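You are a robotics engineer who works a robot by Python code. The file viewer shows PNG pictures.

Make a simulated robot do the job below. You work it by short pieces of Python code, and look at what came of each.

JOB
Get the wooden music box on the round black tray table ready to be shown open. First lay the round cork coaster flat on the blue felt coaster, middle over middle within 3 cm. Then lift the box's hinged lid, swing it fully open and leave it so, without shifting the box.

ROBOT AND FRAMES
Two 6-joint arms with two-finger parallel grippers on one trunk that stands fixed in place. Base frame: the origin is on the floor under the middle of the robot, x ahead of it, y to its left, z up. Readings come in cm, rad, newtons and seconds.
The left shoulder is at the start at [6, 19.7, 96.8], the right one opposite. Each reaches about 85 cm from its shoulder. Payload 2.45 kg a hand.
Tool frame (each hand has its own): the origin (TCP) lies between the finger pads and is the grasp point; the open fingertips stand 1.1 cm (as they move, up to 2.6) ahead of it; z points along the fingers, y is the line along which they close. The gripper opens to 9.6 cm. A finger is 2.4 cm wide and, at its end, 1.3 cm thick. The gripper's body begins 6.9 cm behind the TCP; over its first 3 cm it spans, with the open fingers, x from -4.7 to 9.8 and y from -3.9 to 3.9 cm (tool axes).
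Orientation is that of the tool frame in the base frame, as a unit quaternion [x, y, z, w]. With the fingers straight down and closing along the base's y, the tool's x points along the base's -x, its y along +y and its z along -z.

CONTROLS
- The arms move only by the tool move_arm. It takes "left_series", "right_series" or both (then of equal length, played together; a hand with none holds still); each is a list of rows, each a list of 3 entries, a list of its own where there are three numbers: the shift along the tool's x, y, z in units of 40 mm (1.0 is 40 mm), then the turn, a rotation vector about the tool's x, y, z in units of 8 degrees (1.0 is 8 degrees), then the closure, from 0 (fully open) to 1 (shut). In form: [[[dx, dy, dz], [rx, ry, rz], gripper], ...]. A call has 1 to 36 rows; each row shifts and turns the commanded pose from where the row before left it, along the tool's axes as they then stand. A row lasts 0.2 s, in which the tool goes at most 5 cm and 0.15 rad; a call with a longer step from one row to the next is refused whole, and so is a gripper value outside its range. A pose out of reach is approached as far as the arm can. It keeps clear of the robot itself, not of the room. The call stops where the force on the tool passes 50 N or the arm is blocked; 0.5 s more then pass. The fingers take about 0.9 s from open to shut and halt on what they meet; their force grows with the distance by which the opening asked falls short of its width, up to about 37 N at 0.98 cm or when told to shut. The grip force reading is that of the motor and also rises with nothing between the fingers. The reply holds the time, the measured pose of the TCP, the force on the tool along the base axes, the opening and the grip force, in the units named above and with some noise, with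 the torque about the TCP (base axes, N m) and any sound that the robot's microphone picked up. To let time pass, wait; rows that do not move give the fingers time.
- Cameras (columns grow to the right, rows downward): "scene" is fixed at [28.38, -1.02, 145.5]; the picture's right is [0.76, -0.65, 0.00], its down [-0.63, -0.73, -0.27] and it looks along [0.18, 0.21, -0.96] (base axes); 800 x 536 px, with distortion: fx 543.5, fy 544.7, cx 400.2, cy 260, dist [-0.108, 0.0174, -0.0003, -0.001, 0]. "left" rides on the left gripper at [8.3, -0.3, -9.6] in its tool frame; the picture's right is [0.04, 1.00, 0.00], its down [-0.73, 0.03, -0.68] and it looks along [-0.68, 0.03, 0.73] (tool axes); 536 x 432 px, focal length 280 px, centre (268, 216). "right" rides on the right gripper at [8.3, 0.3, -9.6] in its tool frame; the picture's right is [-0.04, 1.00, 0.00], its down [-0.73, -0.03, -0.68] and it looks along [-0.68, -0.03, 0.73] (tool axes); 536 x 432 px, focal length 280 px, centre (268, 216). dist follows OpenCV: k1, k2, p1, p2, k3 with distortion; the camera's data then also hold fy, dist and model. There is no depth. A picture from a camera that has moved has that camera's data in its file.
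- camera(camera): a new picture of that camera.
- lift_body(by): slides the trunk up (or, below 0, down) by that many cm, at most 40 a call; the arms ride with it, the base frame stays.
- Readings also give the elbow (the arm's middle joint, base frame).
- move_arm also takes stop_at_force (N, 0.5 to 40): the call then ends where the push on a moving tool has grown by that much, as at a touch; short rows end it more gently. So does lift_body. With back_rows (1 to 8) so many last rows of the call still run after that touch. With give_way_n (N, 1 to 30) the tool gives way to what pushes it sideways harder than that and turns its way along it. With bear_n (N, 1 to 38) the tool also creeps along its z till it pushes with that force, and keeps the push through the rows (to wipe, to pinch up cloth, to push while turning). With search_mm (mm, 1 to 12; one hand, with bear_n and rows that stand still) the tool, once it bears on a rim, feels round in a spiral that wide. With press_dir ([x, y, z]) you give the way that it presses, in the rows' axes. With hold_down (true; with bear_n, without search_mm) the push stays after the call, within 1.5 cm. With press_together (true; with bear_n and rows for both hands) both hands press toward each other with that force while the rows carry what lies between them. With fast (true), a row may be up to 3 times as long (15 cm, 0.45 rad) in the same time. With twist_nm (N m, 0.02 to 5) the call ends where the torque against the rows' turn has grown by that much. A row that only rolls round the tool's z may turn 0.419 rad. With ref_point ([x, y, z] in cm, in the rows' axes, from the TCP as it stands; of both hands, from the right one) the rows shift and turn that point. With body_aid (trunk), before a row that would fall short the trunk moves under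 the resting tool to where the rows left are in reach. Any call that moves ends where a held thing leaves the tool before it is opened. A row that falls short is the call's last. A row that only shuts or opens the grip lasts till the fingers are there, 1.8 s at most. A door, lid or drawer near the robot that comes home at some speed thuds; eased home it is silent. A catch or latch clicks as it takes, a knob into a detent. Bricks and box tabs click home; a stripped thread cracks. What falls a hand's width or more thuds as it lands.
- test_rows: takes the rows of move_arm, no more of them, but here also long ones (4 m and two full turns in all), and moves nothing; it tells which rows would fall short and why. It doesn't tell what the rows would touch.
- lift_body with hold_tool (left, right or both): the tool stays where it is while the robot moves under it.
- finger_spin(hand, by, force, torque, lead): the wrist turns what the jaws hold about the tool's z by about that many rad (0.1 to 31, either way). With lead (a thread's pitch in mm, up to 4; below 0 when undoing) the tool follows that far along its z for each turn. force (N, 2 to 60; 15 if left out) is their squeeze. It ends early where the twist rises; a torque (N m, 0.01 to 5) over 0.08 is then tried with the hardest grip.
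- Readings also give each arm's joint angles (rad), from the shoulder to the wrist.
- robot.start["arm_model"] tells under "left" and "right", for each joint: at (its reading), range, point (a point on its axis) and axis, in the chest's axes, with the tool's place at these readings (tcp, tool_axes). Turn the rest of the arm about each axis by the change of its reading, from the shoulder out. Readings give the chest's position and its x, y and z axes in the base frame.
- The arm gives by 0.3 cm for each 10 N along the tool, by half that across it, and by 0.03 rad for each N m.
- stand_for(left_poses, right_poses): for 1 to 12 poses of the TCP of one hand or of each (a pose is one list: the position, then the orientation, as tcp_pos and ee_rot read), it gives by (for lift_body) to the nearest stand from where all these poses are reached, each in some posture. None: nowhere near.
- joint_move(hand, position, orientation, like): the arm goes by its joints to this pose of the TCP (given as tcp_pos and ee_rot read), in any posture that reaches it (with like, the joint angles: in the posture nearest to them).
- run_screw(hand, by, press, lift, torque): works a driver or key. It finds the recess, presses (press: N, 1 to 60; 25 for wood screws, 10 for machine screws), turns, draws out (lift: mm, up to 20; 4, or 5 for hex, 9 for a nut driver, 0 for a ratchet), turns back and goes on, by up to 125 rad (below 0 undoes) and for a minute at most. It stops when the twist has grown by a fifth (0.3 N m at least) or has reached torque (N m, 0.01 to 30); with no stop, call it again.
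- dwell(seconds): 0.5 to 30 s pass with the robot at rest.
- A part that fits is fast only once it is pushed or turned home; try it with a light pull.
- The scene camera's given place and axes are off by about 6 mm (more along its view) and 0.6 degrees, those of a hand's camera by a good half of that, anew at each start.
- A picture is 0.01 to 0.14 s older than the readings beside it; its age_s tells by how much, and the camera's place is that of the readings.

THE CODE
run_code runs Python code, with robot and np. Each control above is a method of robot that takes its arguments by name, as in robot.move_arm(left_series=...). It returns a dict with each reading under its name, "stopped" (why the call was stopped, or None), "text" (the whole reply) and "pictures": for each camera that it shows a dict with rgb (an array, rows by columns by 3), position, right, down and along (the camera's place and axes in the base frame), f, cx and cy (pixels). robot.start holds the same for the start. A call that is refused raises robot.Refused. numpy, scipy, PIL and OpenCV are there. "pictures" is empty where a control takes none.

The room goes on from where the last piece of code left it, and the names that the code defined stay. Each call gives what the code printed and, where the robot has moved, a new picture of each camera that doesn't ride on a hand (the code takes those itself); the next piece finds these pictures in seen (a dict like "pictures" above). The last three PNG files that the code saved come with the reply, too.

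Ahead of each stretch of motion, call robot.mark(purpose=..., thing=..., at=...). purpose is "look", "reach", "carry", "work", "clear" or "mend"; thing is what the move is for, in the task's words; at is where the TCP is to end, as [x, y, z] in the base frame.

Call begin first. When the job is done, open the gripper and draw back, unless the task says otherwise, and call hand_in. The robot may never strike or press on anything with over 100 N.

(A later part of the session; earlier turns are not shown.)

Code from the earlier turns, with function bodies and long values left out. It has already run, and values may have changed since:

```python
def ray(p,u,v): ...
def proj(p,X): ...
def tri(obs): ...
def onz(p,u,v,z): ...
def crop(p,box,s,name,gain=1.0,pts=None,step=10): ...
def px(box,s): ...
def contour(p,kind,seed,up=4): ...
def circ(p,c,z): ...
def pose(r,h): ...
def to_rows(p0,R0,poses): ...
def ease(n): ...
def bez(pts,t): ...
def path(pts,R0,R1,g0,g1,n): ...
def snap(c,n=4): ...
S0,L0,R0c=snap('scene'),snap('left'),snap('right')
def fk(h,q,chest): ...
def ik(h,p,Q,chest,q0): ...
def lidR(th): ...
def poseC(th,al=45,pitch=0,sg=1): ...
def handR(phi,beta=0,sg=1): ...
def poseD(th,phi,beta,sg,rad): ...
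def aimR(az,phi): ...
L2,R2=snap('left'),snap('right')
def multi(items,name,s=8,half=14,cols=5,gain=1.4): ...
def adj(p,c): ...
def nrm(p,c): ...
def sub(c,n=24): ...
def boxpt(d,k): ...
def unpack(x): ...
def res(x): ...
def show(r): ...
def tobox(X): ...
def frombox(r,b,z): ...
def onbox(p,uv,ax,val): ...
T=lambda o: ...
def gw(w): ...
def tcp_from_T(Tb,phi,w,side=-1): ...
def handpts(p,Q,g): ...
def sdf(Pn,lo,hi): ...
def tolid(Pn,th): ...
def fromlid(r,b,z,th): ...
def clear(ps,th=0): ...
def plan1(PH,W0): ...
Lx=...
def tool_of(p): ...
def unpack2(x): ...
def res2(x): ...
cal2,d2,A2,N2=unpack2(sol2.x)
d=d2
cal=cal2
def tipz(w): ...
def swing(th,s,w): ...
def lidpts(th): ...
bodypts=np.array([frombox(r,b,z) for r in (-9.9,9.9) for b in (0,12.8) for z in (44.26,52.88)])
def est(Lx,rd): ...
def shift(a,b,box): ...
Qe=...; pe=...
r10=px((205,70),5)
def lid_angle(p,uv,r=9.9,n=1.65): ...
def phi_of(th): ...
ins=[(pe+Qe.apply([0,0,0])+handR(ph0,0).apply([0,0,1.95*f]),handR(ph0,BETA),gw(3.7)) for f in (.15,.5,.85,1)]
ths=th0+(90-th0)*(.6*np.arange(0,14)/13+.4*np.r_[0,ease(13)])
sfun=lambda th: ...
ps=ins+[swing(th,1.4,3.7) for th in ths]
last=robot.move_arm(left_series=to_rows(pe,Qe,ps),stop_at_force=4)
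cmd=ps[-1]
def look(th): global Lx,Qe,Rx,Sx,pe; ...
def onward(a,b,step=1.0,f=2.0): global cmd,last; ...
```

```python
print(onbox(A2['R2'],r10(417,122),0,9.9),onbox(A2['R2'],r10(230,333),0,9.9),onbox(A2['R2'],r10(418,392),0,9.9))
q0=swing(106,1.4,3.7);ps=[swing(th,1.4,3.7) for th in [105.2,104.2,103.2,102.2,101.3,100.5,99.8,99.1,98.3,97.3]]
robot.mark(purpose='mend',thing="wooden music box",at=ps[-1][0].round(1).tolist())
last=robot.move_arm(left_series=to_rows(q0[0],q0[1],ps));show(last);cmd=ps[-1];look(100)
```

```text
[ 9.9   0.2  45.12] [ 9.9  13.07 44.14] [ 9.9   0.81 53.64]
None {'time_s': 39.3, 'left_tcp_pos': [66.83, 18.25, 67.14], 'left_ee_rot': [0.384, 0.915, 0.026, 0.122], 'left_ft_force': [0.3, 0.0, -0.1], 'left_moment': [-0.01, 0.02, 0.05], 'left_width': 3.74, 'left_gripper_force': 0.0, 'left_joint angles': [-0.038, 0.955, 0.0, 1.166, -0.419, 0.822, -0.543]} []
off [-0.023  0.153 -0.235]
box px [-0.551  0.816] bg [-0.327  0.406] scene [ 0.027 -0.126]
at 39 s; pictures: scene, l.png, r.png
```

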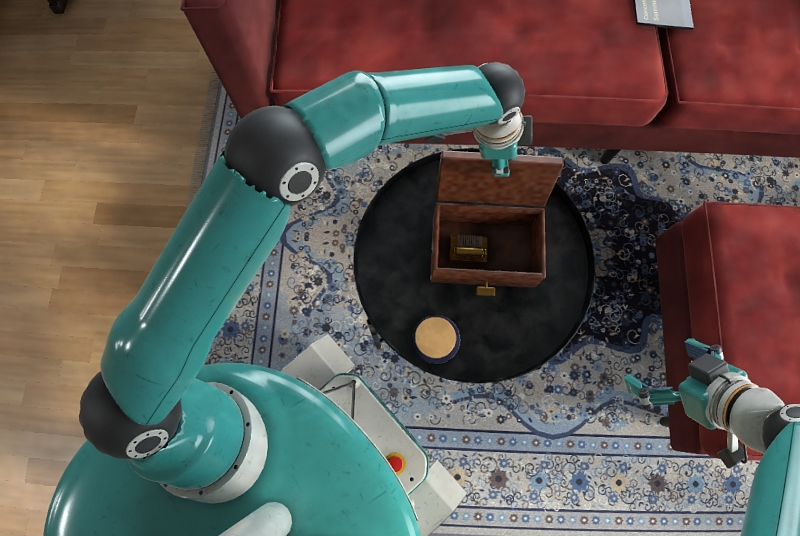

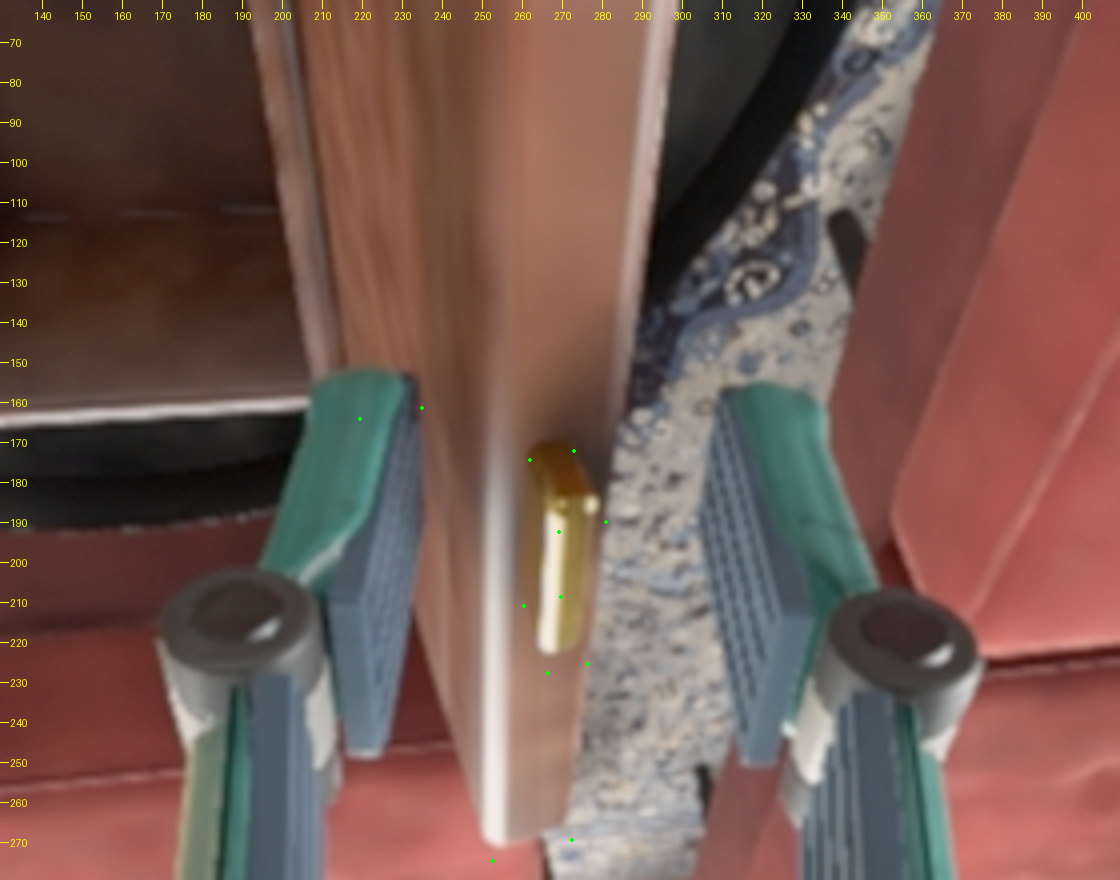

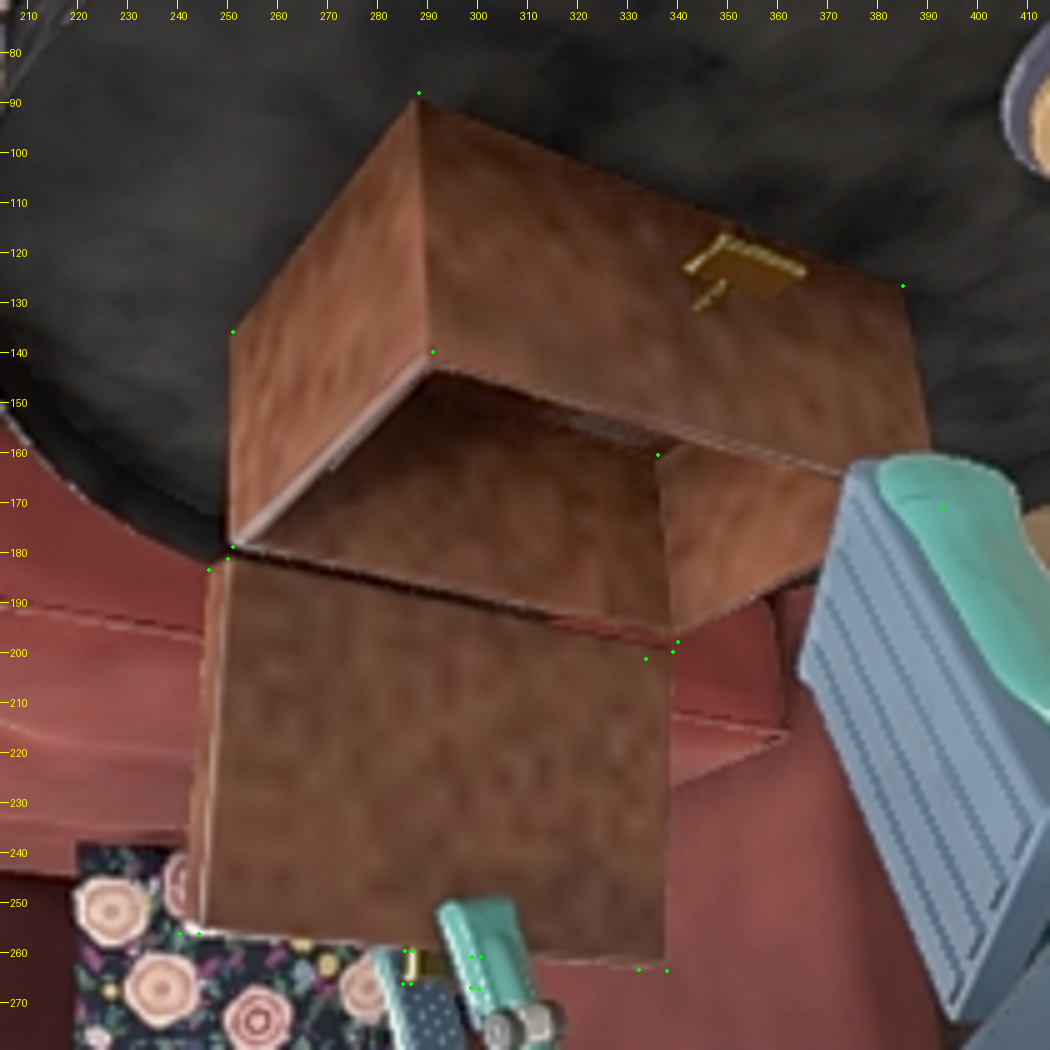

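```python
S12,L12,R12=snap('scene',8),snap('left',6),snap('right',8)
crop(S12,(425,140,575,295),7,'s.png',1.5,pts=proj(A2['S'],np.r_[lidpts(100),bodypts]))
crop(R12,(228,170,272,265),11,'r.png',1.5,step=5,pts=proj(A2['R2'],np.r_[lidpts(100),bodypts])+[-.3,.4])
crop(L12,(0,0,536,432),2,'l.png',1.4,step=50,pts=proj(adj(L12,cal['L']),np.r_[lidpts(100),bodypts]))
print(proj(A2['S'],np.array([lidpts(t)[4] for t in (90,98,100,102)])))
```

```text
[[564.522 176.901]
 [563.901 166.863]
 [563.678 164.51 ]
 [563.428 162.227]]
at 39 s; pictures: s.png, r.png, l.png
```

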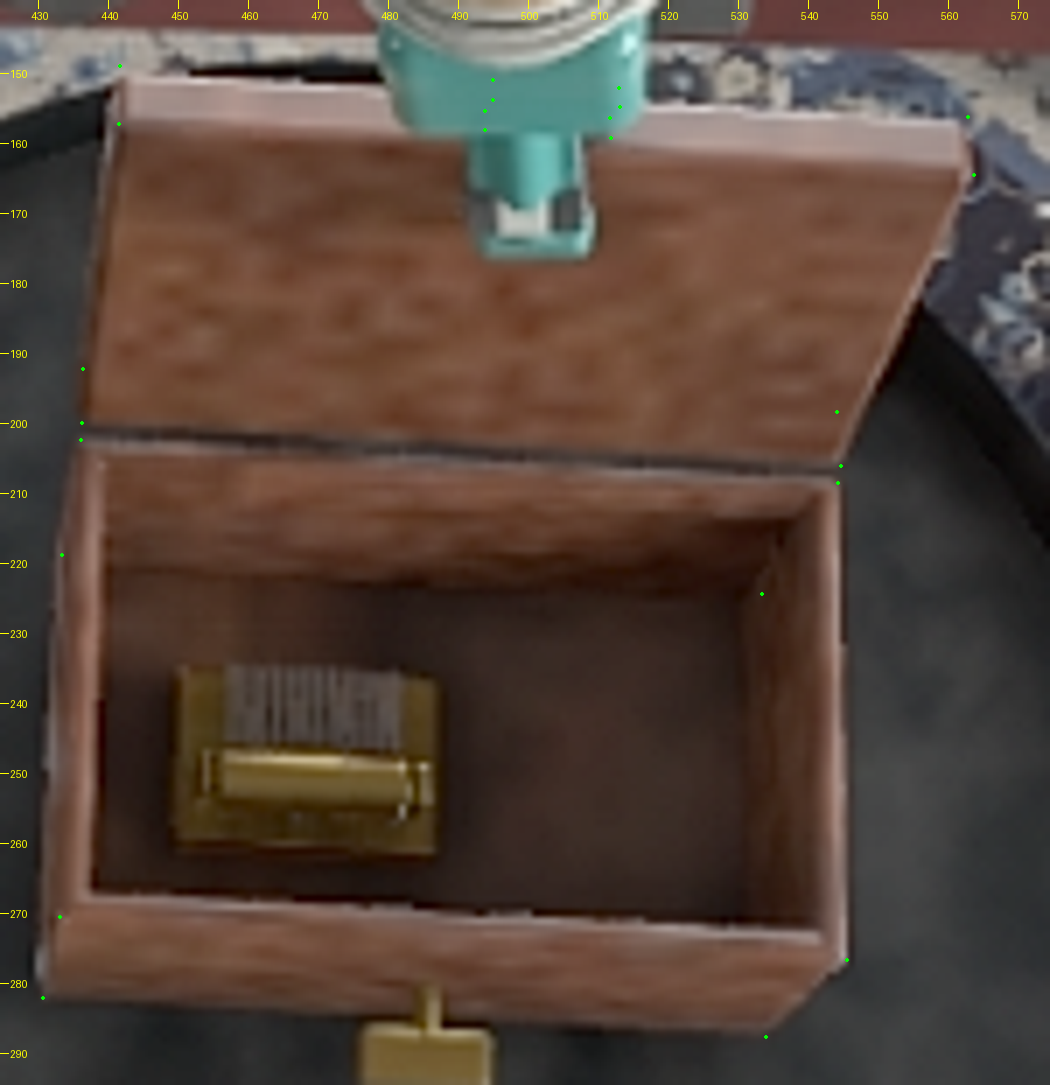

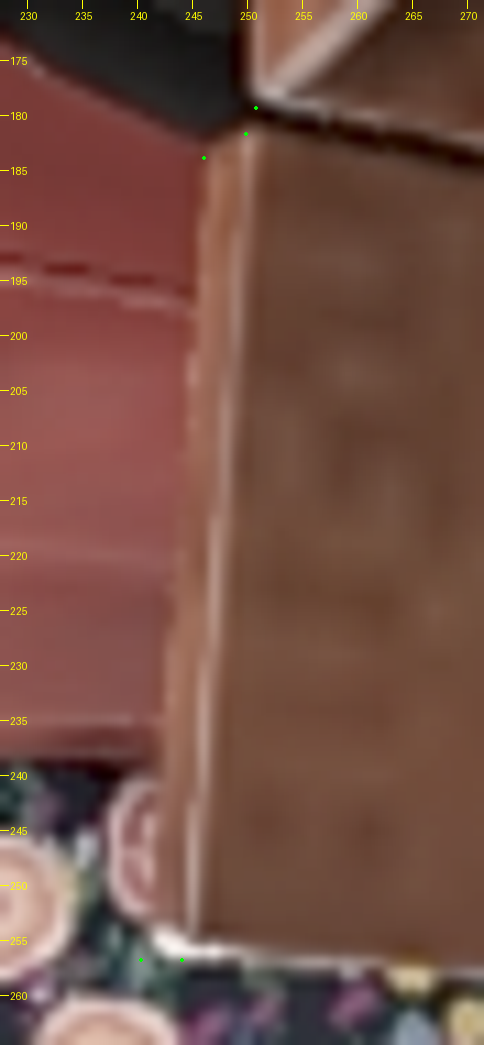

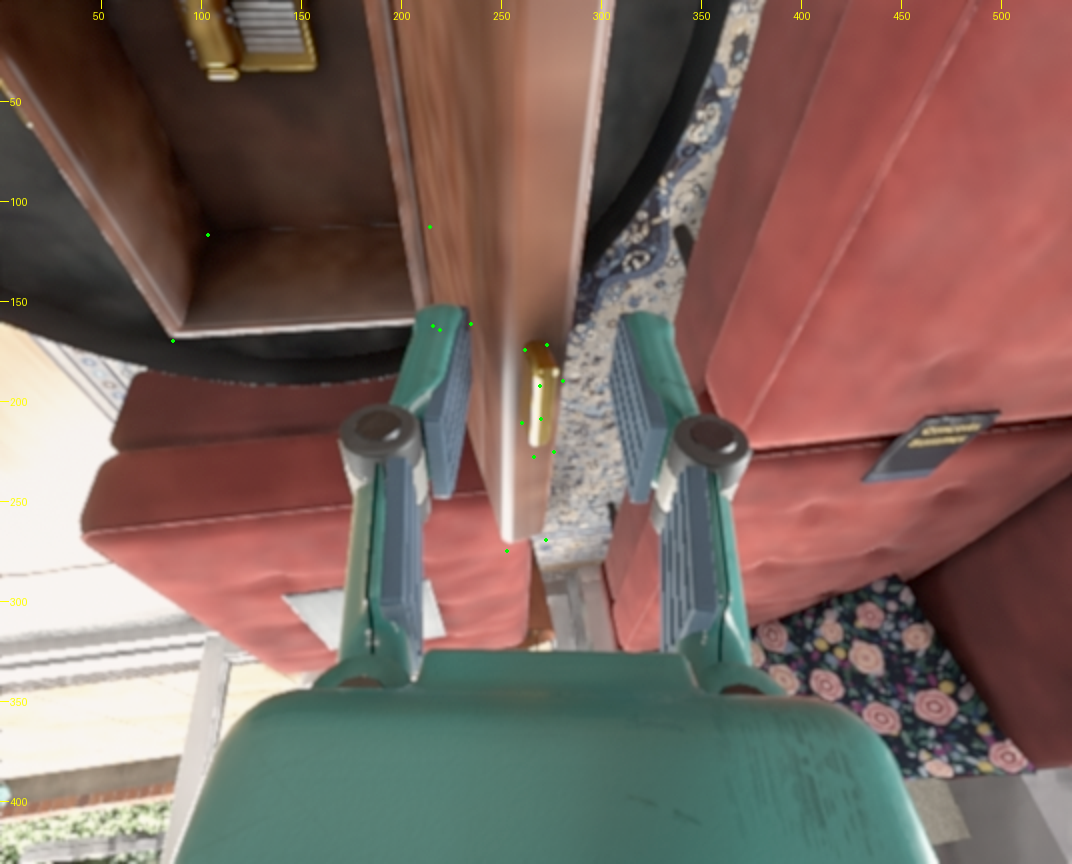

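```python
tgt=np.array([56,25,80.])
pp=path([pe,pe+[0,0,7],tgt],Qe,Qe,0,0,12)
ps=[(q[0],q[1],float(gw(3.7)*(1-min(1,(i+1)/6)))) for i,q in enumerate(pp)]
print([(round(clear(q,100)['lid'],1),round(clear(q,100)['tab'],1)) for q in ps])
rows=to_rows(pe,Qe,ps);t=robot.test_rows(left_series=rows)['text'];print(t)
if 'every row is in reach' in t and min(min(clear(q,100)['lid'],clear(q,100)['tab']) for q in ps)>.3:
    robot.mark(purpose='clear',thing="music box's hinged lid",at=tgt.tolist())
    last=robot.move_arm(left_series=rows);show(last)
    Sf,Rf=snap('scene'),snap('right')
    print('box shift px',shift(S0,Sf,(425,277,470,290)),shift(S0,Sf,(470,283,502,302)))
    print('cork',circ(A2['S'],contour(Sf,'cork',(437,338)),45.25),'felt at start',circ(A2['S'],contour(S0,'b',(436,339)),44.74))
    ring=[[d['ux']+4.45*np.cos(a),d['uy']+4.45*np.sin(a),44.74] for a in np.linspace(0,6.28,16)]
    crop(Sf,(350,130,610,390),4,'s.png',1.4,step=20,pts=proj(A2['S'],np.r_[lidpts(100)[:8],bodypts,ring]));crop(Rf,(200,30,520,300),3,'r.png',1.4,step=20,pts=proj(A2['R2'],np.r_[lidpts(100)[:8],bodypts]))
```

```text
[(np.float64(0.9), np.float64(1.7)), (np.float64(1.6), np.float64(2.1)), (np.float64(2.7), np.float64(2.9)), (np.float64(4.5), np.float64(4.4)), (np.float64(6.6), np.float64(6.6)), (np.float64(8.7), np.float64(8.9)), (np.float64(10.2), np.float64(10.8)), (np.float64(11.4), np.float64(12.6)), (np.float64(12.5), np.float64(14.2)), (np.float64(13.5), np.float64(15.5)), (np.float64(14.2), np.float64(16.4)), (np.float64(14.4), np.float64(16.7))]
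every row is in reach
None {'time_s': 42.0, 'left_tcp_pos': [55.96, 25.13, 79.85], 'left_ee_rot': [0.383, 0.915, 0.025, 0.125], 'left_ft_force': [0.3, -0.6, 1.1], 'left_moment': [0.0, 0.02, -0.02], 'left_width': 9.57, 'left_gripper_force': 0.2, 'left_joint angles': [0.0, 0.445, 0.0, 1.593, -0.38, 0.881, -0.625]} []
box shift px [ 0.042 -0.135] [ 0.063 -0.452]
cork [42.37  5.03  3.69  0.03] felt at start [42.29  4.79  4.4   0.03]
at 42 s; pictures: scene, s.png, r.png
```

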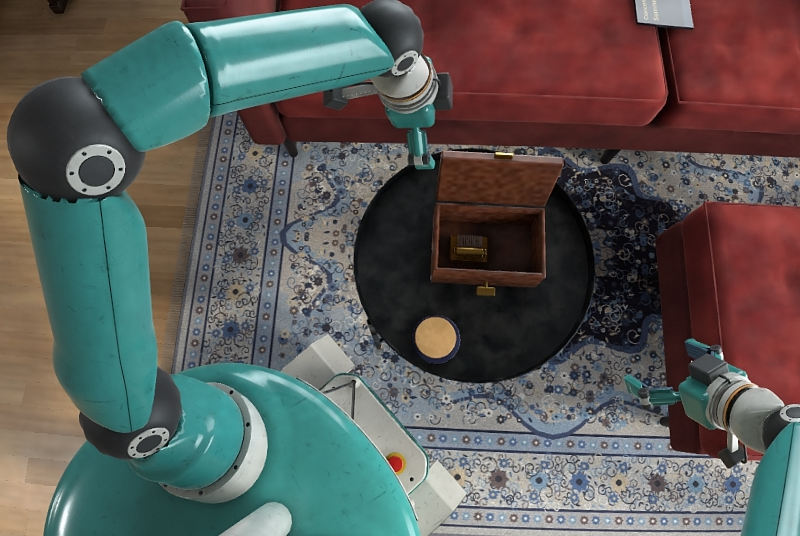

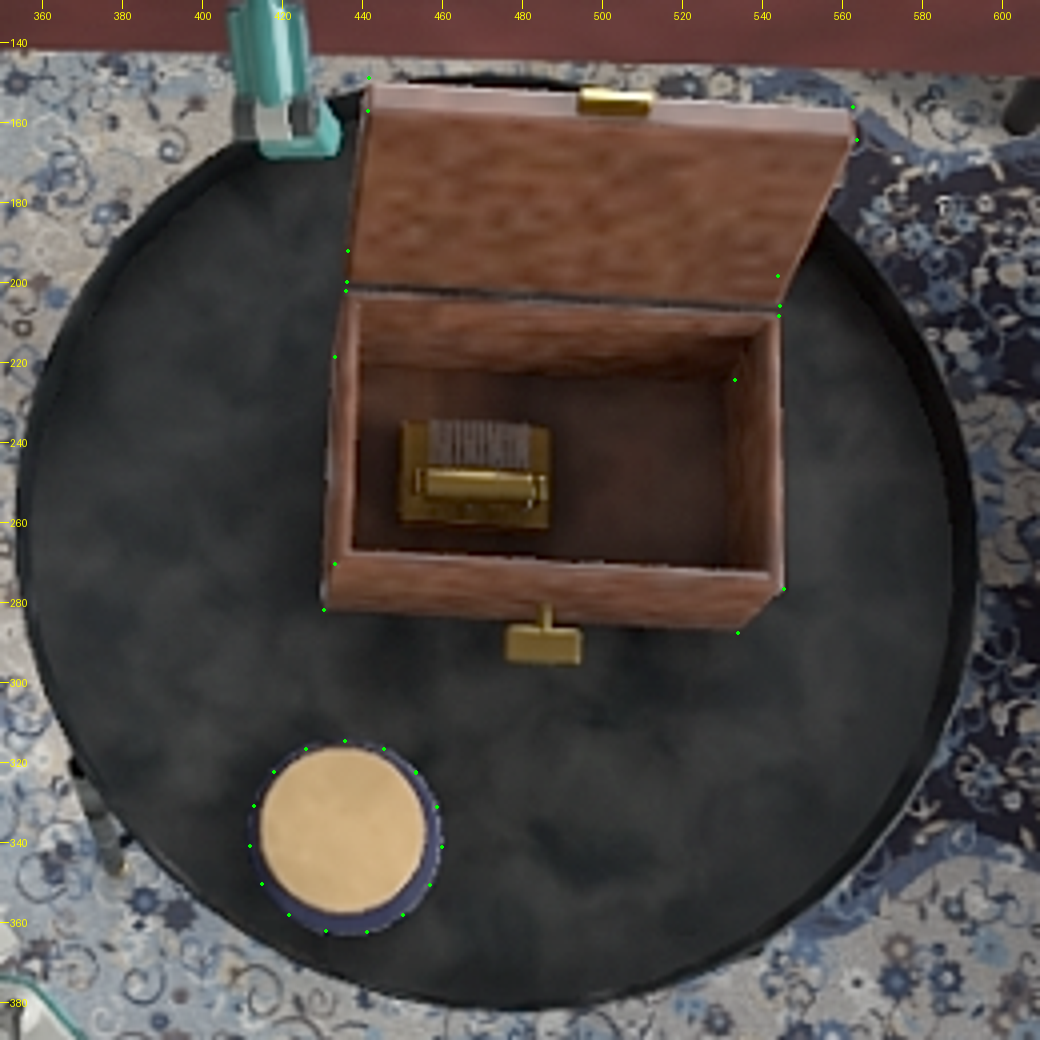

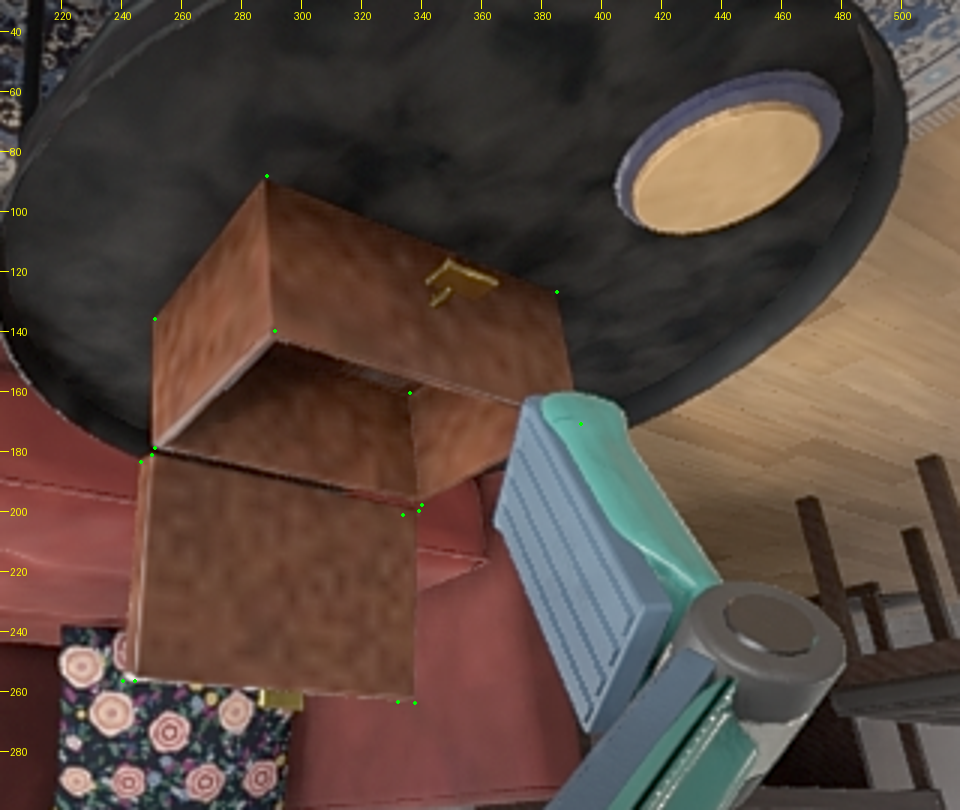

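Request:
hand_in()

```text
Handed in.
```

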